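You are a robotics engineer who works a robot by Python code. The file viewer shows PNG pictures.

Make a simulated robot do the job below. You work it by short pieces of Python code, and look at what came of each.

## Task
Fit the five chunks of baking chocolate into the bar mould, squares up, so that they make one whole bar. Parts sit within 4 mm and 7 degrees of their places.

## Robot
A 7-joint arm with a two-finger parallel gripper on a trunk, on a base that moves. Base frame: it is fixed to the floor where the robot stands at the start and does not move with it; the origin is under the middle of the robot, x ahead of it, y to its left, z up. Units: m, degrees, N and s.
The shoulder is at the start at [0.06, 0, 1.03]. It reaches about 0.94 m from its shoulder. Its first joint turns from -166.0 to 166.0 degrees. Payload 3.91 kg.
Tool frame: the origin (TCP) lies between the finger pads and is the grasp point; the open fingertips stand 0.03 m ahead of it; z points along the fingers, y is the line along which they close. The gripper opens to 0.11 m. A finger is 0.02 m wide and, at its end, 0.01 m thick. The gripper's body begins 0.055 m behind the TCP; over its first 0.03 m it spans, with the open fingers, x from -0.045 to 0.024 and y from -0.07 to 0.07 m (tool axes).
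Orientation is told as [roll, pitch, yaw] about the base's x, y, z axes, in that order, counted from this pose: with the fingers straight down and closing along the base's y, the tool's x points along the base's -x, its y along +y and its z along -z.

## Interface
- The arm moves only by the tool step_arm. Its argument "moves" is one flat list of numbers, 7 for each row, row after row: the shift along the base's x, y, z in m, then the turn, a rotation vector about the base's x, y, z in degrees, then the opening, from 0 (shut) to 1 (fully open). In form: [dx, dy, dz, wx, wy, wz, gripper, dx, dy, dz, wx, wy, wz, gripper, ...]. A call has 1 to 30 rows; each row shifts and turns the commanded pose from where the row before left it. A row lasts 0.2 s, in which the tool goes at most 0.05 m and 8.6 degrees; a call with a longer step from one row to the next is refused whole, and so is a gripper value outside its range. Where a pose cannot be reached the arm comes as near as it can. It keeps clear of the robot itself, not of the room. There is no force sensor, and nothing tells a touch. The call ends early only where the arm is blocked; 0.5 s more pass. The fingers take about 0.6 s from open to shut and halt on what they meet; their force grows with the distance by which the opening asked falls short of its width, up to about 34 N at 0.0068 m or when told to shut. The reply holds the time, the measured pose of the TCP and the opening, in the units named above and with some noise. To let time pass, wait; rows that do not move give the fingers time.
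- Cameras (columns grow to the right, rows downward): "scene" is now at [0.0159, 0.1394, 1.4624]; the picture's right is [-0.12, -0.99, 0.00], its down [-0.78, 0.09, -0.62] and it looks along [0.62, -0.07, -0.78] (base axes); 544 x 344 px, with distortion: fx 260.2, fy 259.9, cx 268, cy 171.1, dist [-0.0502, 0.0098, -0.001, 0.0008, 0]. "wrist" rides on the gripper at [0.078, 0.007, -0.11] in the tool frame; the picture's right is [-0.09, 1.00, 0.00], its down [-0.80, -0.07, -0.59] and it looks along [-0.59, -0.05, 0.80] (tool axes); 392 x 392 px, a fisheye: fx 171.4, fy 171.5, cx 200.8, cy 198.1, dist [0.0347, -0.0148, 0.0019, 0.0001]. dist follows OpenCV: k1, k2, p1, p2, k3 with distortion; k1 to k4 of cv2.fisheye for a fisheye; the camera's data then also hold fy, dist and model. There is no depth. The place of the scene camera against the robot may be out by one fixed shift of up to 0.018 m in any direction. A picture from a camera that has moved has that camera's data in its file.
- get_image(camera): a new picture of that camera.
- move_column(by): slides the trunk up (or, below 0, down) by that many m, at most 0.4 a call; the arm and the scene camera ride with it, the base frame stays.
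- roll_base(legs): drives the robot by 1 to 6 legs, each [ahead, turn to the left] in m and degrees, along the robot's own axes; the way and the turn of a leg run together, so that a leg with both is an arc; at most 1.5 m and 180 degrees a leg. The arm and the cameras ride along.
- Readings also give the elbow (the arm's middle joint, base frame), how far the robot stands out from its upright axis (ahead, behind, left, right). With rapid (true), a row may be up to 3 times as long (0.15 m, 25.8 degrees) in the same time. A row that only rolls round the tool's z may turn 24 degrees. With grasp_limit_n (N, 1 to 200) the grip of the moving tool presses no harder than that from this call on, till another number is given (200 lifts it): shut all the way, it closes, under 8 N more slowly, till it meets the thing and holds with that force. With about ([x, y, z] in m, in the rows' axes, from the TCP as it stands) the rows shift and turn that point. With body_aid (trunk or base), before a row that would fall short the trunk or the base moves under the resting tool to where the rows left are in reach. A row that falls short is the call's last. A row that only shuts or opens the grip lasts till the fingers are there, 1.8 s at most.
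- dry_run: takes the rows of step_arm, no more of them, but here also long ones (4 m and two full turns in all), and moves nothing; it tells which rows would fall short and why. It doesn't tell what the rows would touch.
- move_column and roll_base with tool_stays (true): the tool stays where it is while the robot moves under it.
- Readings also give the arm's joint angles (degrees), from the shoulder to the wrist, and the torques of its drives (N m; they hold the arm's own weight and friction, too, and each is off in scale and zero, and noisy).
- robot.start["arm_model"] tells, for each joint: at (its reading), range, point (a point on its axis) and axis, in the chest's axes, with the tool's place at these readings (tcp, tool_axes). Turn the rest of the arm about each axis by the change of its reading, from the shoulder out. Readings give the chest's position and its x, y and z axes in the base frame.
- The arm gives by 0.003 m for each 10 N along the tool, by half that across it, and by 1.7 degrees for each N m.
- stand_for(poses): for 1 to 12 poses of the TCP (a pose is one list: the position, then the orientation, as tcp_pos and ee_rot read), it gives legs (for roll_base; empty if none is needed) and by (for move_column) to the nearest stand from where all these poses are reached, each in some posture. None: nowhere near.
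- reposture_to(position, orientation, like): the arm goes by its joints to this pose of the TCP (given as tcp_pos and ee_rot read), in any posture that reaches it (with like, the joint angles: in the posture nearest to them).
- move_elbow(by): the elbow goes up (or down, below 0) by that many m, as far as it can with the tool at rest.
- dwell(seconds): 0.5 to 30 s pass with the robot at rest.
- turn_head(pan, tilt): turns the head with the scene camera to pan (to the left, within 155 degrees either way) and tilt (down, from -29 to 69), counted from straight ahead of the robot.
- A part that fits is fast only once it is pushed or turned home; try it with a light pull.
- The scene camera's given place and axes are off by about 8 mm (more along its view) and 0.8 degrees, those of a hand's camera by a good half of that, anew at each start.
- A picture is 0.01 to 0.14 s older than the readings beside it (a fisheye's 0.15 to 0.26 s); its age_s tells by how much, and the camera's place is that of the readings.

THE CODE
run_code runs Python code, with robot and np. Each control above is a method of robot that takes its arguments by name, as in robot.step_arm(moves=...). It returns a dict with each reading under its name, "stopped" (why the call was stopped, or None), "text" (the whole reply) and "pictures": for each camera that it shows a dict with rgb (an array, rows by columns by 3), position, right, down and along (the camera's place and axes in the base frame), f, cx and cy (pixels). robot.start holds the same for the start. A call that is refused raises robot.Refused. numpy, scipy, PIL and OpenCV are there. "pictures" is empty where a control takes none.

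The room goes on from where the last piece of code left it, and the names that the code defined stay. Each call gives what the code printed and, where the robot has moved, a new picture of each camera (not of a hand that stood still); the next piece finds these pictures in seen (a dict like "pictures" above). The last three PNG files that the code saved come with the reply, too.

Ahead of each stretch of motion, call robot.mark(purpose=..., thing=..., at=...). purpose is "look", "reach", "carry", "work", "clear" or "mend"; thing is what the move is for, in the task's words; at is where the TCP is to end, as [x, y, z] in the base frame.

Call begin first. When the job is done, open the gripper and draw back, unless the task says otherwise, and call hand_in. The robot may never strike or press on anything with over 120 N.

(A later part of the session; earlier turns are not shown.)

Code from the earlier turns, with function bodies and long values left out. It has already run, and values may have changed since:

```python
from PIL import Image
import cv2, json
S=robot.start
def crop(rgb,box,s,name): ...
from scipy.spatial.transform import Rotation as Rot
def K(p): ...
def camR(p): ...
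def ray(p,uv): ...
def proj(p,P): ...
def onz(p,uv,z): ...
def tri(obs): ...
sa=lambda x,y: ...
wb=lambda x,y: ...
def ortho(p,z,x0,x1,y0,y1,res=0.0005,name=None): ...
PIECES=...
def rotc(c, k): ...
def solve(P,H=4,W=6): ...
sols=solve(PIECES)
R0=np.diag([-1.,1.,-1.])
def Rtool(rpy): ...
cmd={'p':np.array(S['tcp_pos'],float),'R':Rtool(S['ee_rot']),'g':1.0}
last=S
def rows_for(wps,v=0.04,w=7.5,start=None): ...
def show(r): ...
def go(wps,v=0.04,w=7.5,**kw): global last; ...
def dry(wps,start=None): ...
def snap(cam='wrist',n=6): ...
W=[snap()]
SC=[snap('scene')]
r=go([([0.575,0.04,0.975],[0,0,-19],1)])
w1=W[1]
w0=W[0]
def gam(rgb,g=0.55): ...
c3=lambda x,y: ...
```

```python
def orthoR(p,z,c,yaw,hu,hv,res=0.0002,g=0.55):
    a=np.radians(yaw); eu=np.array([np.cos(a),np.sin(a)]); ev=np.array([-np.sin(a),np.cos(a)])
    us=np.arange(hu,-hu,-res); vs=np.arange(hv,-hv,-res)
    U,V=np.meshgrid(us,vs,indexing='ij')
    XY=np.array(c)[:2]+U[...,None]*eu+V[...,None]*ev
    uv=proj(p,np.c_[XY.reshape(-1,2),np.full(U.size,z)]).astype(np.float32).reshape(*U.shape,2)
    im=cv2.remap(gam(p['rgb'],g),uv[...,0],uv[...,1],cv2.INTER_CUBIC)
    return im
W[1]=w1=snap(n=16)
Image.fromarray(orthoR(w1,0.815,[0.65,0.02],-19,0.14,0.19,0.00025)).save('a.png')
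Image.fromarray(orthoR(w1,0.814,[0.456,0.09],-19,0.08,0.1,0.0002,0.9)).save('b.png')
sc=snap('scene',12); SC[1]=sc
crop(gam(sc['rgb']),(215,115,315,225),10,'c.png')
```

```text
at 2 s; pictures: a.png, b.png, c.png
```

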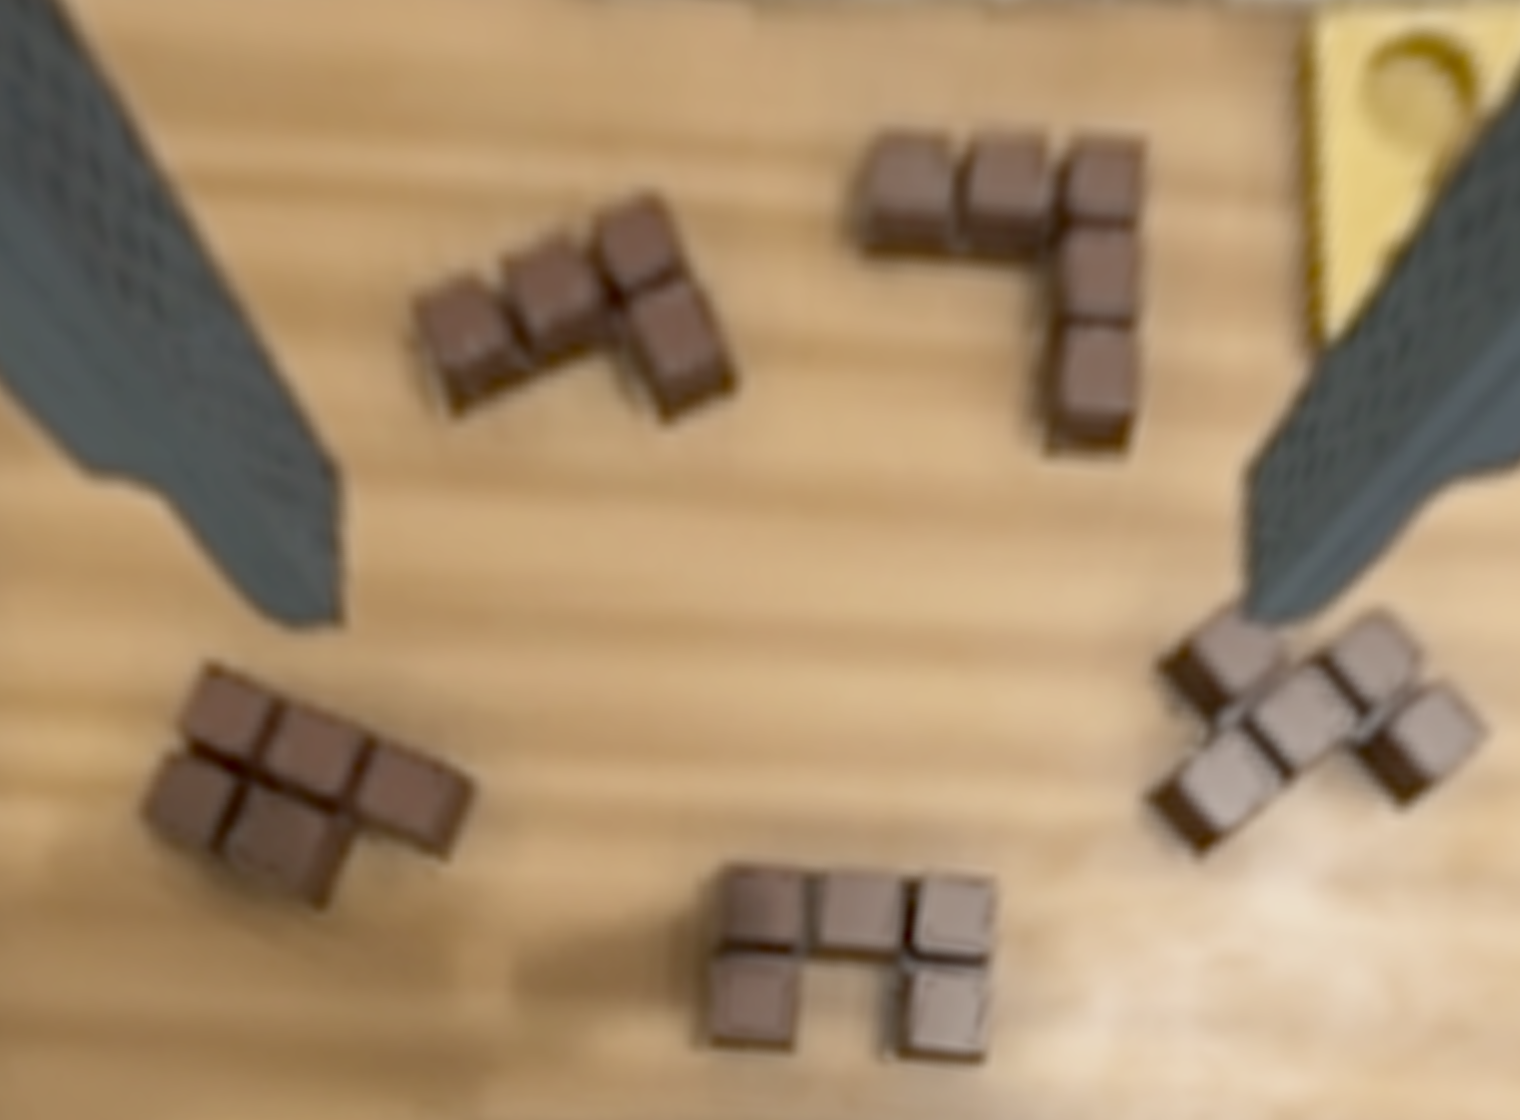

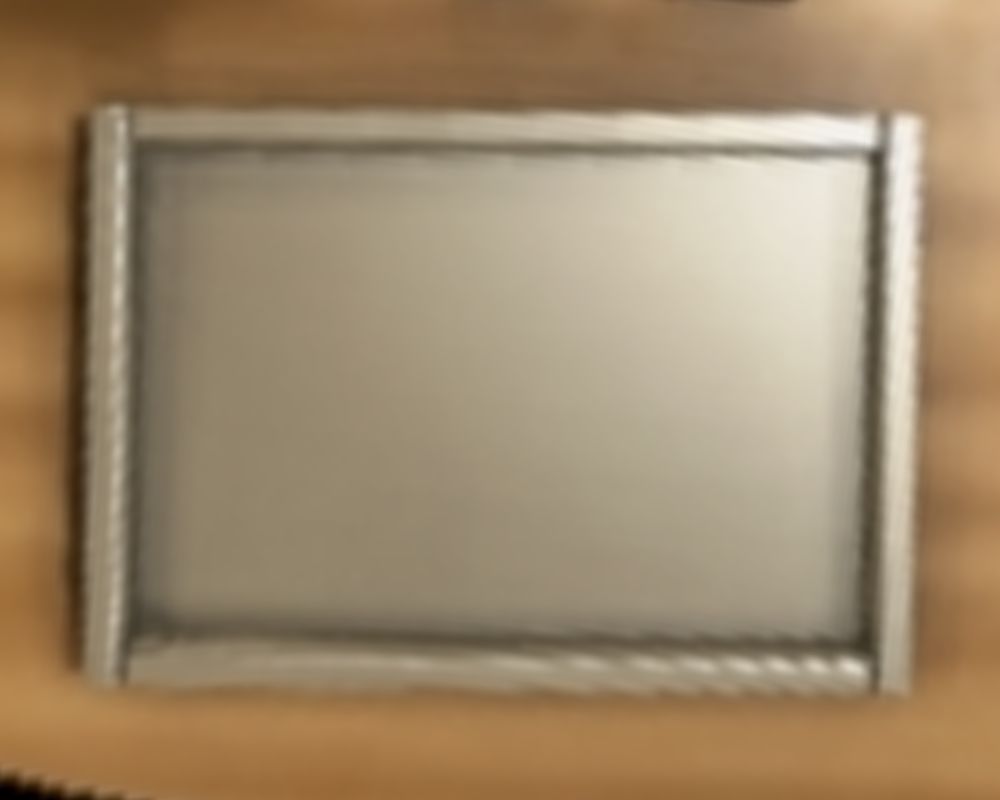

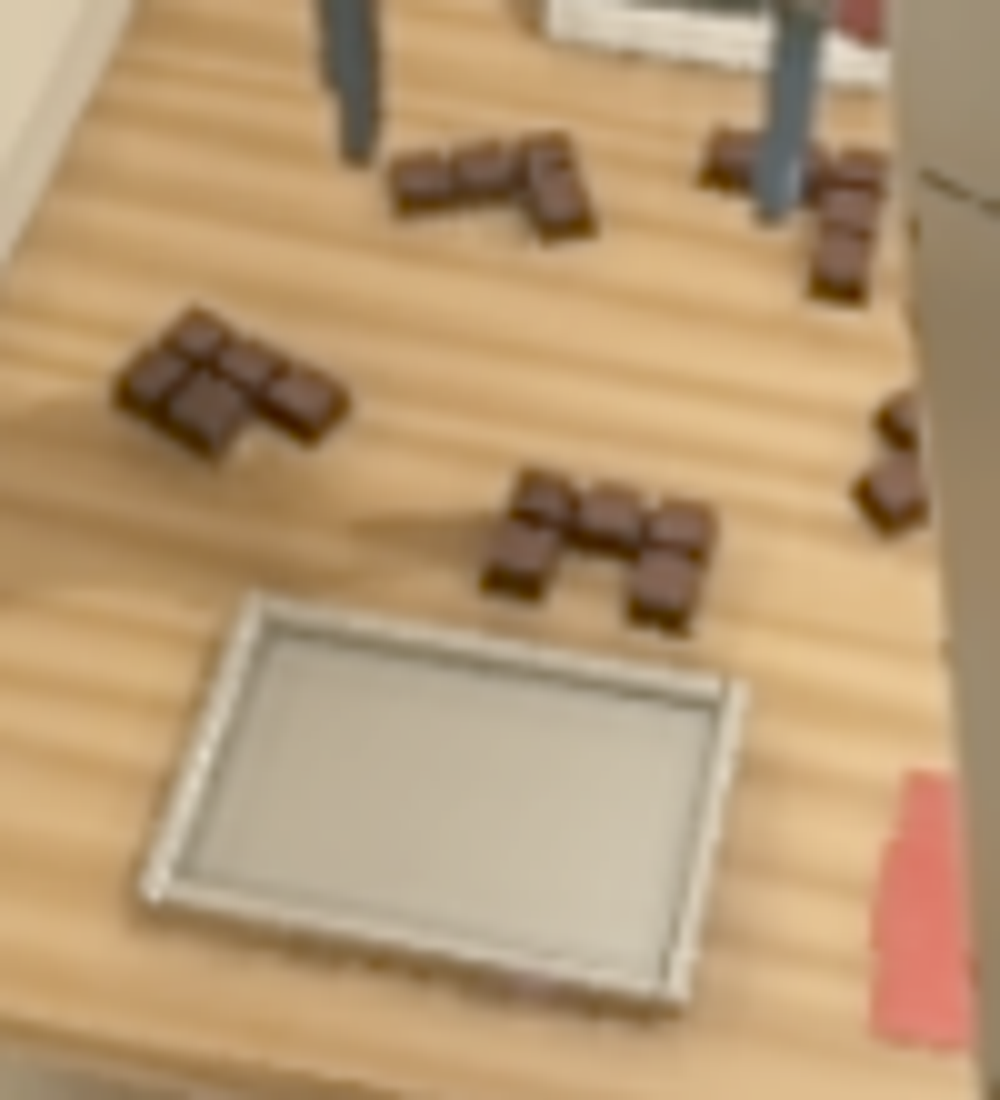

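```python
TY=-19.
def uv2(a): a=np.radians(a); return np.array([np.cos(a),np.sin(a)]),np.array([-np.sin(a),np.cos(a)])
eu,ev=uv2(TY)
opx=lambda x,y: np.array([0.65,0.02])+(560-y)*0.00025*eu+(760-x)*0.00025*ev
gF=opx(1267,683); print(gF)
for s in sols[1:]: print(s)
print('wall edge',[ (np.round(q[:2]@eu,3),np.round(q[:2]@ev,3)) for q in onz(w1,[c3(975,160),c3(960,380),c3(915,570)],0.80)])
tgt=[gF[0],gF[1],0.88]
print(dry([(tgt,[0,0,-67],0.65)]))
robot.mark(purpose='reach',thing='F-shaped chunk of baking chocolate',at=[gF[0],gF[1],0.835])
r=go([(tgt,[0,0,-67],0.65)])
W.append(snap(n=16)); SC.append(snap('scene'))
Image.fromarray(gam(W[-1]['rgb'],0.7)).resize((1176,1176),Image.BICUBIC).save('a.png')
crop(gam(W[-1]['rgb']),(140,95,270,215),9,'b.png')
```

```text
[ 0.5797 -0.0898]
{'P': (3, [(0, 1), (1, 1), (2, 1), (0, 0), (1, 0)]), 'U': (1, [(2, 2), (1, 2), (0, 2), (2, 3), (0, 3)]), 'F': (1, [(2, 4), (1, 4), (0, 4), (1, 3), (0, 5)]), 'V': (3, [(1, 5), (2, 5), (3, 5), (3, 4), (3, 3)]), 'L': (2, [(3, 2), (3, 1), (3, 0), (2, 0)])}
wall edge [(np.float64(0.374), np.float64(0.45)), (np.float64(0.516), np.float64(0.451)), (np.float64(0.66), np.float64(0.449))]
every row is in reach
{'t': 4.0, 'tcp_pos': [0.5813, -0.0898, 0.8798], 'ee_rot': [0.1, 0.0, -67.0], 'opening': 0.0719, 'stopped': None, 'joint angles': [-2.0, 37.9, -16.1, 99.4, 14.2, 44.6, 45.9], 'joint torques': [-0.39, -18.17, -1.55, -4.33, 0.0, -0.08, -0.11]}
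at 4 s; pictures: scene, wrist, a.png, b.png
```

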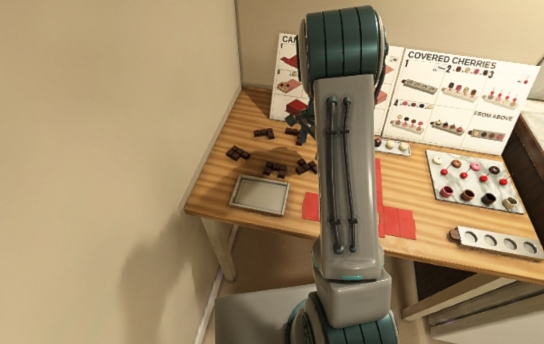

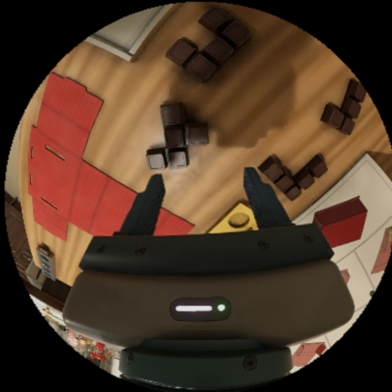

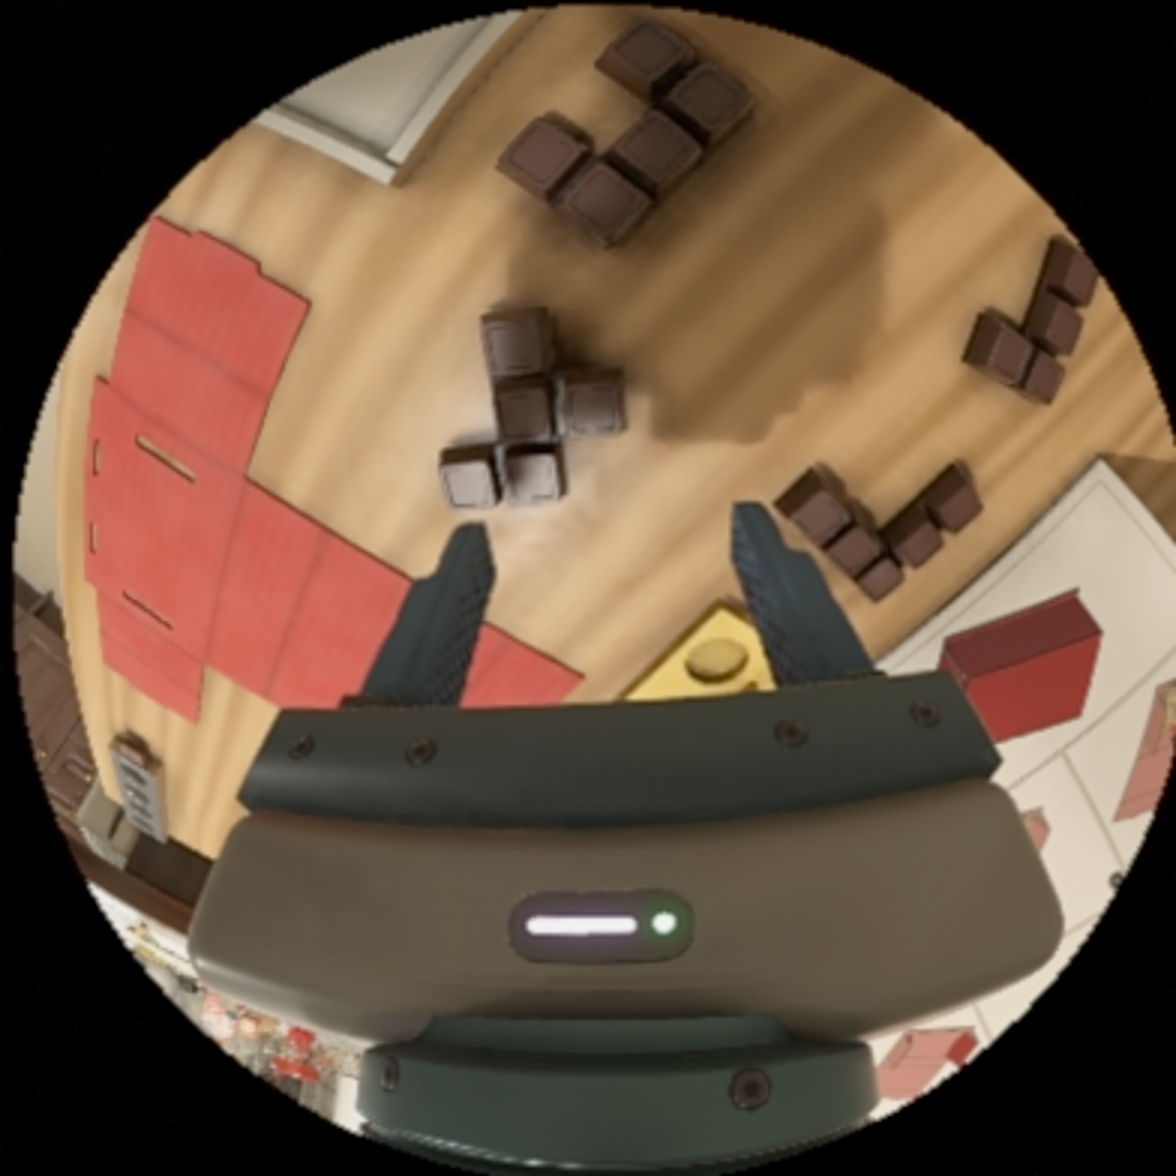

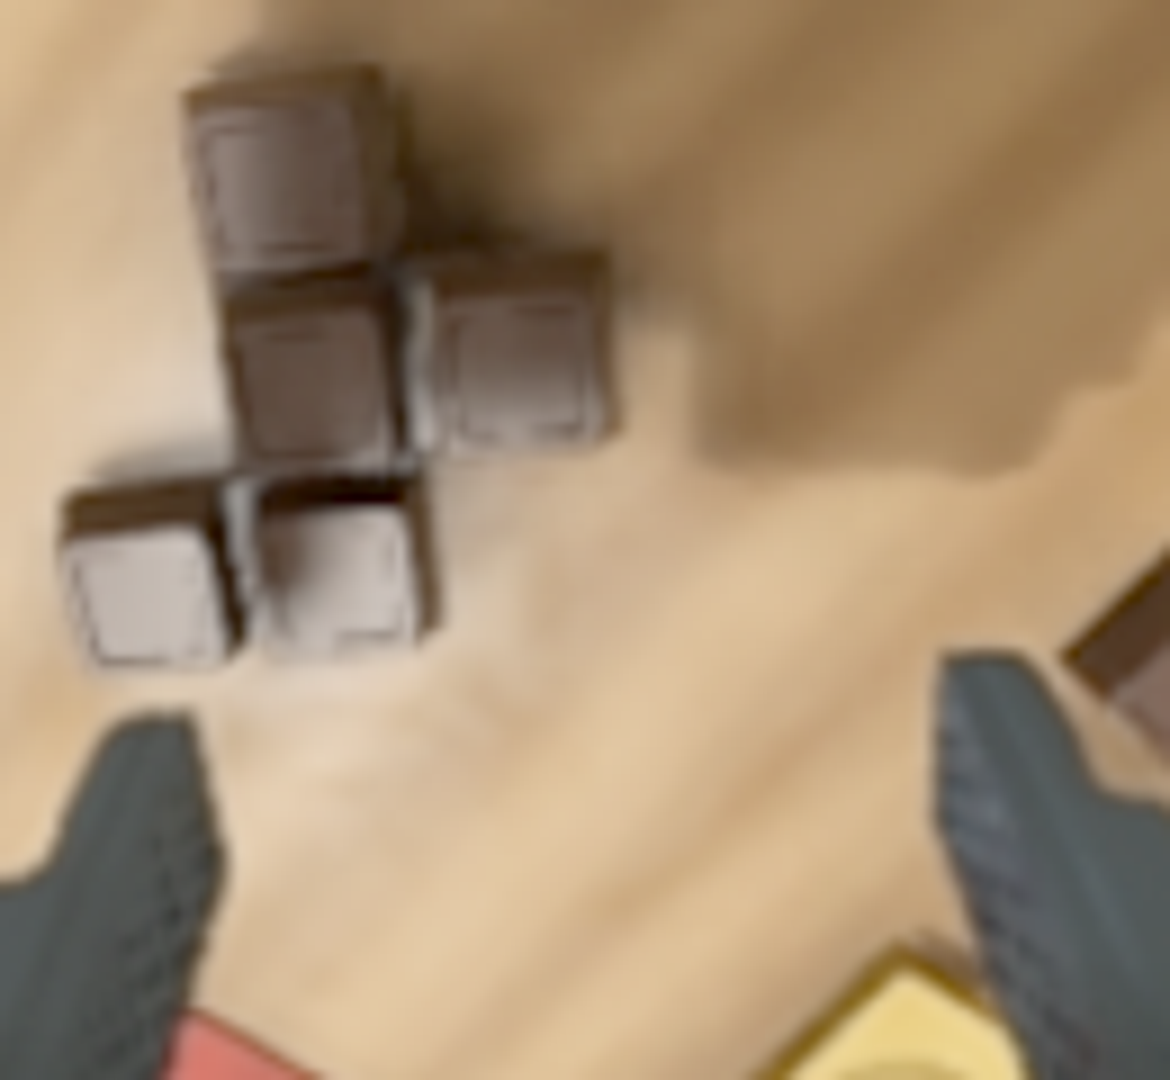

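```python
w2=W[2]
print({k:v for k,v in w2.items() if k!='rgb'})
print({k:v for k,v in w1.items() if k!='rgb'})
print(r['text'])
print(onz(w2,[(187,135)],0.815), proj(w2,[gF[0],gF[1],0.815]))
r2=robot.dwell(seconds=0.5); last=r2; show(r2)
w2b=snap(n=16)
print({k:v for k,v in w2b.items() if k!='rgb'})
Image.fromarray(np.hstack([r['pictures']['wrist']['rgb'],w2['rgb'],w2b['rgb']])).resize((1764,588),Image.BICUBIC).save('a.png')
print(np.abs(w2b['rgb'].astype(float)-w2['rgb']).mean())
```

```text
{'position': array([ 0.5551, -0.0164,  0.9898]), 'right': array([0.9512, 0.3086, 0.0041]), 'down': array([ 0.2459, -0.7659,  0.5941]), 'along': array([ 0.1865, -0.564 , -0.8044]), 'f': 171.4, 'cx': 200.8, 'cy': 198.1, 'fy': 171.5, 'dist': array([ 0.0347, -0.0148,  0.0019,  0.0001]), 'model': 'fisheye', 'age_s': 0.164, 'tcp': array([ 0.5813, -0.0898,  0.8798]), 'rot': array([  0.1,   0. , -67. ]), 'opening': 0.0719, 'cmd': {'p': array([ 0.5797, -0.0898,  0.88  ]), 'R': array([[-0.3907,  0.9205,  0.    ],
       [ 0.9205,  0.3907,  0.    ],
       [ 0.    ,  0.    , -1.    ]]), 'g': array(0.65)}}
{'position': array([0.5046, 0.07  , 1.0848]), 'right': array([0.4015, 0.9159, 0.0029]), 'down': array([ 0.7357, -0.3243,  0.5947]), 'along': array([ 0.5456, -0.2366, -0.8039]), 'f': 171.4, 'cx': 200.8, 'cy': 198.1, 'fy': 171.5, 'dist': array([ 0.0347, -0.0148,  0.0019,  0.0001]), 'model': 'fisheye', 'age_s': 0.156, 'tcp': array([0.575 , 0.0396, 0.974 ]), 'rot': array([  0.1,   0. , -18.6]), 'opening': 0.1102, 'cmd': {'p': array([0.575, 0.04 , 0.975]), 'R': array([[-0.9455,  0.3256,  0.    ],
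       [ 0.3256,  0.9455,  0.    ],
       [ 0.    ,  0.    , -1.    ]]), 'g': array(1)}}
t: 4.0
tcp_pos: [0.5813, -0.0898, 0.8798]
ee_rot: [0.1, 0.0, -67.0]
opening: 0.0719
joint angles: [-2.0, 37.9, -16.1, 99.4, 14.2, 44.6, 45.9]
joint torques: [-0.39, -18.17, -1.55, -4.33, 0.0, -0.08, -0.11]
elbow: [0.3233, -0.0025, 1.31]
joints allow a turn about the tool's z of: [160.0, -270.0]
trunk travel left (down, up): [-0.475, 0.135]
robot x, y, heading: [0.0001, -0.0012, -0.1]
stands out: [0.641, 0.251, 0.258, 0.258]
chest position: [0.0002, 0.0002, 1.0304]
chest axes: [[1.0, -0.0001, 0.0001], [0.0001, 1.0, -0.0002], [-0.0001, 0.0002, 1.0]]
head pan, tilt: [-6.6, 51.7]
[[ 0.5571 -0.0664  0.815 ]] [[200.7798 160.457 ]]
{'t': 4.6, 'tcp_pos': [0.5814, -0.0897, 0.8798], 'ee_rot': [0.1, 0.0, -66.9], 'opening': 0.0719, 'stopped': None, 'joint angles': [-2.0, 37.8, -16.2, 99.4, 14.1, 44.6, 45.9], 'joint torques': [0.15, -18.62, -1.55, -4.36, 0.04, -0.01, -0.08]}
{'position': array([ 0.555 , -0.0162,  0.9898]), 'right': array([0.9506, 0.3104, 0.004 ]), 'down': array([ 0.2474, -0.7652,  0.5944]), 'along': array([ 0.1875, -0.564 , -0.8041]), 'f': 171.4, 'cx': 200.8, 'cy': 198.1, 'fy': 171.5, 'dist': array([ 0.0347, -0.0148,  0.0019,  0.0001]), 'model': 'fisheye', 'age_s': 0.171, 'tcp': array([ 0.5814, -0.0897,  0.8798]), 'rot': array([  0.1,   0. , -66.9]), 'opening': 0.0719, 'cmd': {'p': array([ 0.5797, -0.0898,  0.88  ]), 'R': array([[-0.3907,  0.9205,  0.    ],
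       [ 0.9205,  0.3907,  0.    ],
       [ 0.    ,  0.    , -1.    ]]), 'g': array(0.65)}}
Traceback (most recent call last):
  File "code9", line 10, in <module>
    Image.fromarray(np.hstack([r['pictures']['wrist']['rgb'],w2['rgb'],w2b['rgb']])).resize((1764,588),Image.BICUBIC).save('a.png')
                               ~~~~~~~~~~~~~^^^^^^^^^
KeyError: 'wrist'
at 5 s; pictures: scene, wrist
```

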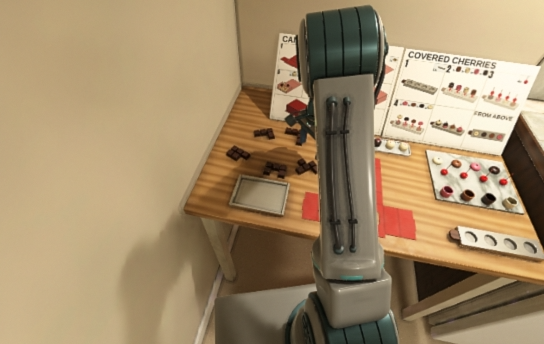

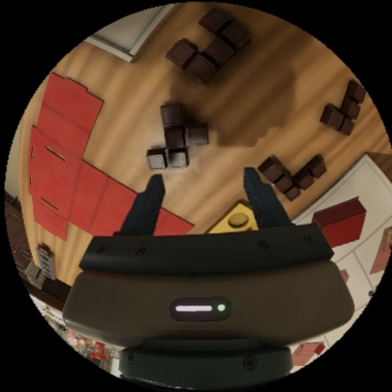

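```python
W[2]=w2=w2b
a10=lambda x,y:np.array([100+(x+.5)/10-.5,95+(y+.5)/10-.5])
b9=lambda x,y:np.array([140+(x+.5)/9-.5,95+(y+.5)/9-.5])
for n,a,b in [('F c',a10(310,705),b9(310,390)),('F left',a10(385,615),b9(275,185)),('F rb',a10(150,712),b9(145,595)),('F right',a10(250,790),b9(340,580)),('U1',a10(725,228),c3(538,157)),('U2',a10(738,370),c3(598,200)),('m far right',c3(443,294),c3(392,184)),('red',c3(358,292),c3(311,301)),('red2',c3(335,134),c3(157,216)),('red3',c3(324,588),c3(585,677)),('red5',c3(241,328),c3(247,476))]:
    print(n,tri([(w1,a),(w2,b)]), onz(w1,a,0.815),onz(w2,b,0.815))
print(proj(w1,[gF[0],gF[1],0.815]))
Image.fromarray(np.hstack([orthoR(w,0.80,[0.55,0.0],-19,0.25,0.22,0.0008) for w in W])).save('a.png')
```

```text
F c (array([ 0.5495, -0.0473,  0.8941]), [array([-0.1, -0. ]), array([ 0.1, -0.1])]) [[ 0.5683 -0.0959  0.815 ]] [[ 0.5449 -0.0732  0.815 ]]
F left (array([ 0.5443, -0.0354,  0.8878]), [array([-1. , -0.2]), array([ 2. , -1.1])]) [[ 0.5602 -0.0729  0.815 ]] [[ 0.535  -0.0508  0.815 ]]
F rb (array([ 0.5408, -0.0667,  0.8938]), [array([ 1.5, -0.1]), array([-2.3,  2.3])]) [[ 0.5545 -0.1262  0.815 ]] [[ 0.5312 -0.1047  0.815 ]]
F right (array([ 0.5543, -0.057 ,  0.9014]), [array([0.5, 0. ]), array([-0.9,  0.6])]) [[ 0.5773 -0.1176  0.815 ]] [[ 0.5544 -0.0957  0.815 ]]
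U1 (array([0.5271, 0.0123, 0.8187]), [array([-0.7, -0.3]), array([ 1.2, -0.4])]) [[0.5284 0.0121 0.815 ]] [[0.5256 0.0122 0.815 ]]
U2 (array([0.5485, 0.0037, 0.8182]), [array([-0.5, -0.3]), array([ 1.1, -0.2])]) [[0.5499 0.0034 0.815 ]] [[0.5475 0.0036 0.815 ]]
m far right (array([ 0.4833, -0.0059,  0.8198]), [array([0.3, 0.1]), array([-0.4,  0.2])]) [[ 0.4826 -0.0076  0.815 ]] [[ 0.4816 -0.0053  0.815 ]]
red (array([ 0.4555, -0.051 ,  0.8068]), [array([-0.,  0.]), array([ 0., -0.])]) [[ 0.4569 -0.0474  0.815 ]] [[ 0.4599 -0.0494  0.815 ]]
red2 (array([ 0.3659, -0.021 ,  0.8026]), [array([ 0.1, -0. ]), array([-0.1,  0.1])]) [[ 0.372  -0.0171  0.815 ]] [[ 0.3786 -0.0206  0.815 ]]
red3 (array([ 0.6036, -0.1921,  0.8107]), [array([-0. ,  0.1]), array([ 0. , -0.1])]) [[ 0.602  -0.1878  0.815 ]] [[ 0.6025 -0.1882  0.815 ]]
red5 (array([ 0.4265, -0.1321,  0.8033]), [array([-0.4,  0.2]), array([ 0.2, -0.5])]) [[ 0.43   -0.1228  0.815 ]] [[ 0.4341 -0.1257  0.815 ]]
[[136.461  168.7293]]
at 5 s; pictures: a.png
```

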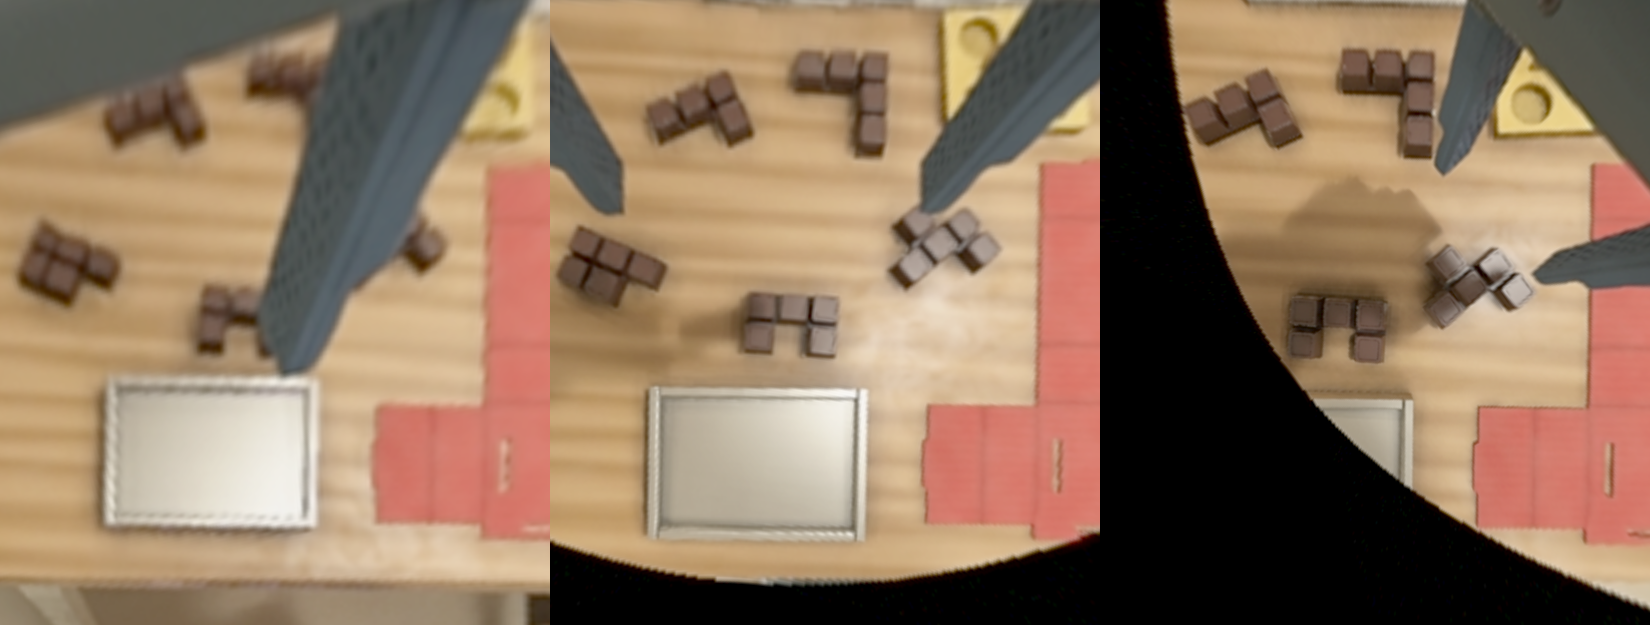

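```python
crop(gam(w2['rgb'],0.5),(155,0,260,90),12,'a.png')
crop(gam(w2['rgb'],0.5),(250,70,370,210),9,'b.png')
crop(gam(w2['rgb'],0.9),(75,0,190,75),12,'c.png')
```

```text
at 5 s; pictures: a.png, b.png, c.png
```

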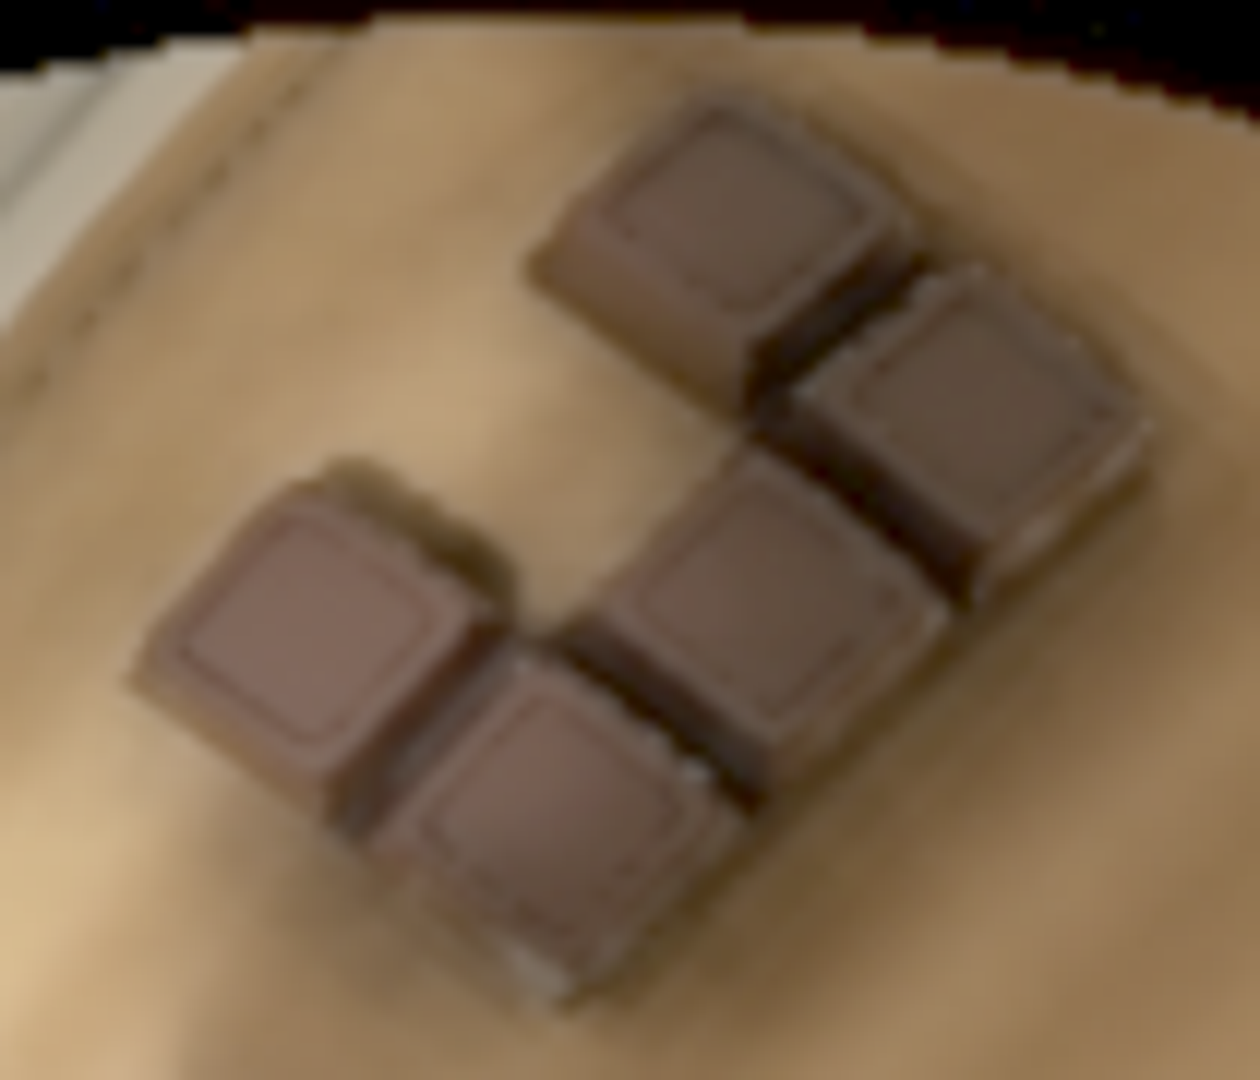

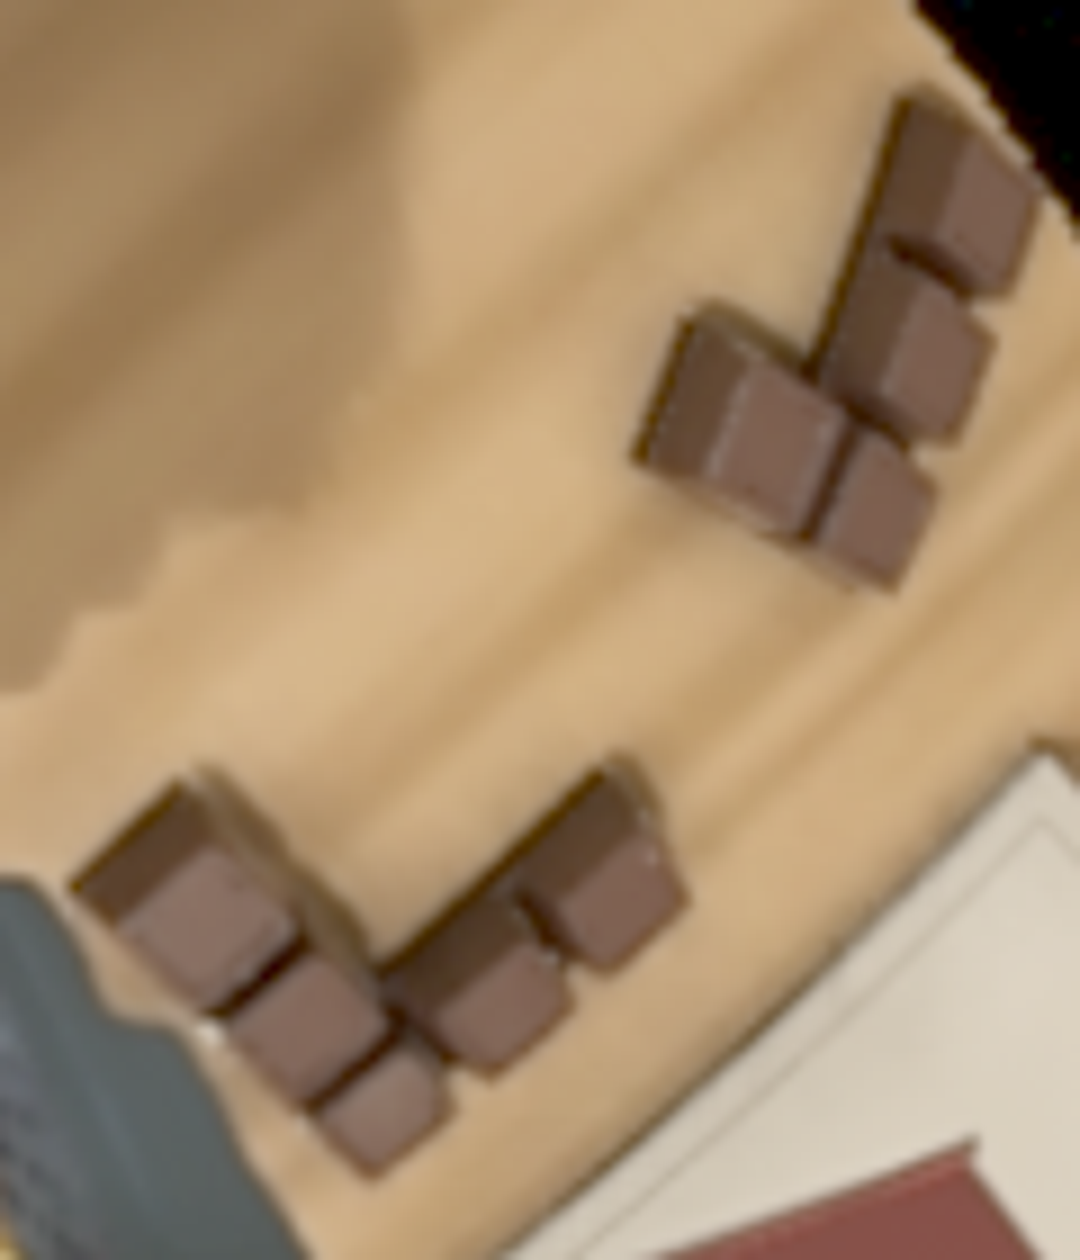

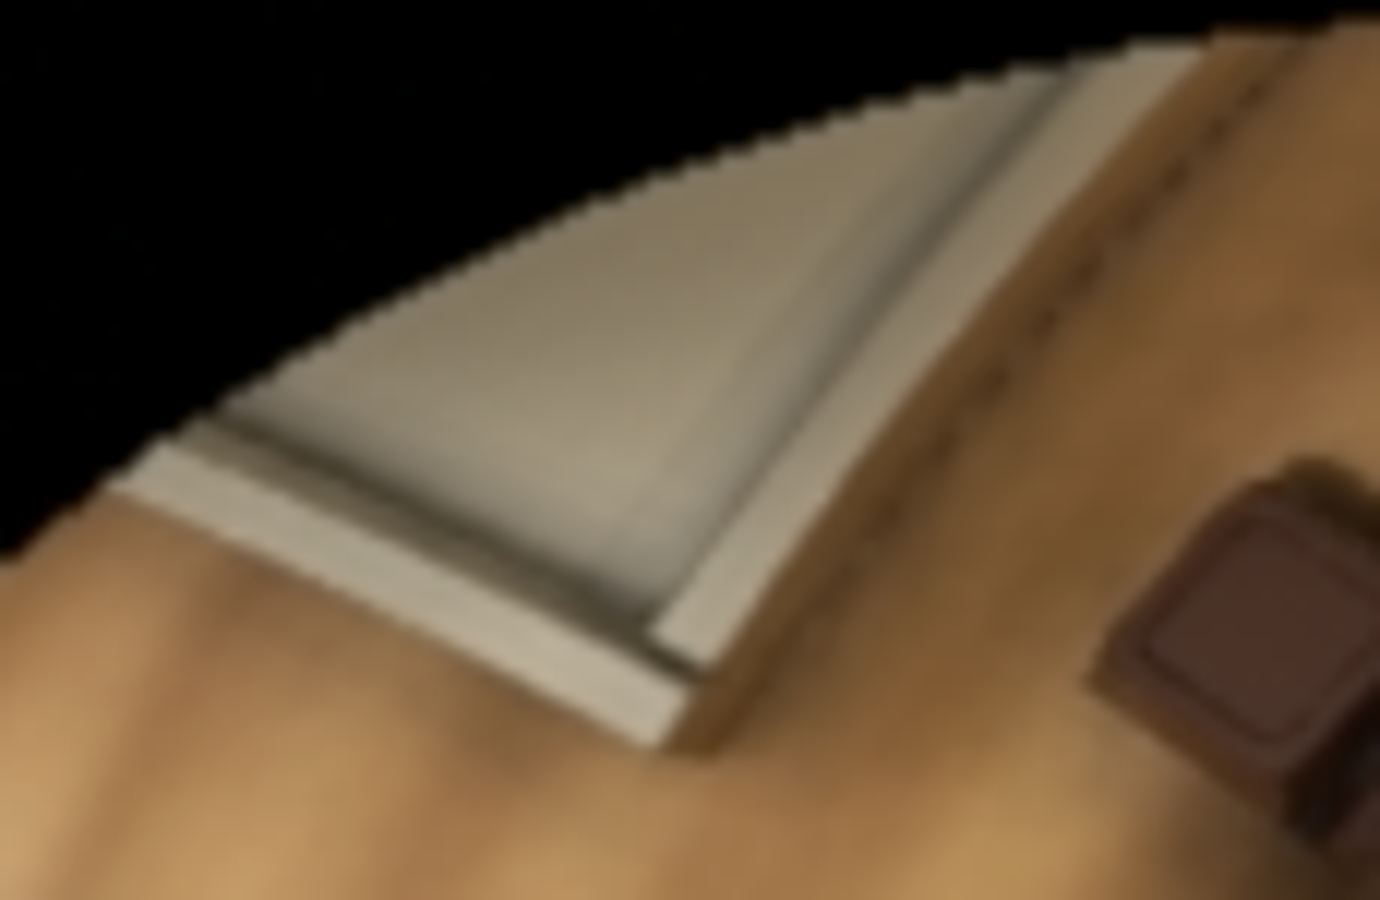

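```python
from scipy.ndimage import map_coordinates, gaussian_filter
# nominal hand-eye
Rs=[Rtool(w['rot']).T@camR(w) for w in W]
Rhe=Rot.from_matrix(Rs).mean().as_matrix(); print(Rhe.T)
for w in W:
    print(Rtool(w['rot']).T@(w['position']-w['tcp']), Rot.from_matrix((Rtool(w['rot']).T@camR(w))@Rhe.T).as_rotvec(degrees=True), w['cmd']['R'].T@(w['position']-w['cmd']['p']))
the=np.array([0.0775,0.0062,-0.1098])
def mkcam(w,pos,R):
    q=dict(w); q['position']=pos; q['right'],q['down'],q['along']=R[:,0],R[:,1],R[:,2]; return q
def overlay(w,cam,segs,box,s,name=None,g=0.55,pts=None):
    im=Image.fromarray(gam(w['rgb'],g)).crop(box); im=np.array(im.resize((im.width*s,im.height*s),Image.BICUBIC))
    for sg in segs:
        A,B=sg[0],sg[1]; col=sg[2] if len(sg)>2 else (0,255,0)
        t=np.linspace(0,1,9)[:,None]; uv=(proj(cam,np.array(A)*(1-t)+np.array(B)*t)-box[:2]+.5)*s-.5
        cv2.polylines(im,[np.round(uv*16).astype(np.int32)],False,col,1,cv2.LINE_AA,4)
    if pts is not None:
        for q in (np.array(pts)-box[:2]+.5)*s-.5: cv2.circle(im,tuple(np.round(q*16).astype(int)),24,(255,0,0),-1,cv2.LINE_AA,4)
    if name: Image.fromarray(im).save(name)
    return im
def finger_segs(o):
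    sg=[]
    for s in(1,-1):
        y=s*o/2
        sg+=[((.01,y,.03),(-.01,y,.03)),((.01,y,.03),(.01,y+s*.01,.03)),((.01,y,.03),(.01,y,-.02)),((-.01,y,.03),(-.01,y,-.02)),((.01,y+s*.01,.03),(.01,y+s*.01,.01))]
    return sg
overlay(w2,mkcam(w2,the,Rhe),finger_segs(w2['opening']),(115,150,300,245),8,'a.png',0.45)
overlay(w1,mkcam(w1,the,Rhe),finger_segs(w1['opening']),(90,150,330,245),7,'b.png',0.45);
```

```text
[[-0.0877  0.9961 -0.0008]
 [-0.8009 -0.0709 -0.5945]
 [-0.5923 -0.0515  0.8041]]
[ 0.0777  0.0062 -0.1081] [ 0.1052  0.0266 -0.0265] [ 0.0777  0.0062 -0.1081]
[ 0.0764  0.0066 -0.1108] [-0.0207 -0.0214  0.0394] [ 0.0763  0.0054 -0.1098]
[ 0.078   0.0047 -0.11  ] [-0.0845 -0.0052 -0.0129] [ 0.0774  0.0061 -0.1098]
at 5 s; pictures: a.png, b.png
```

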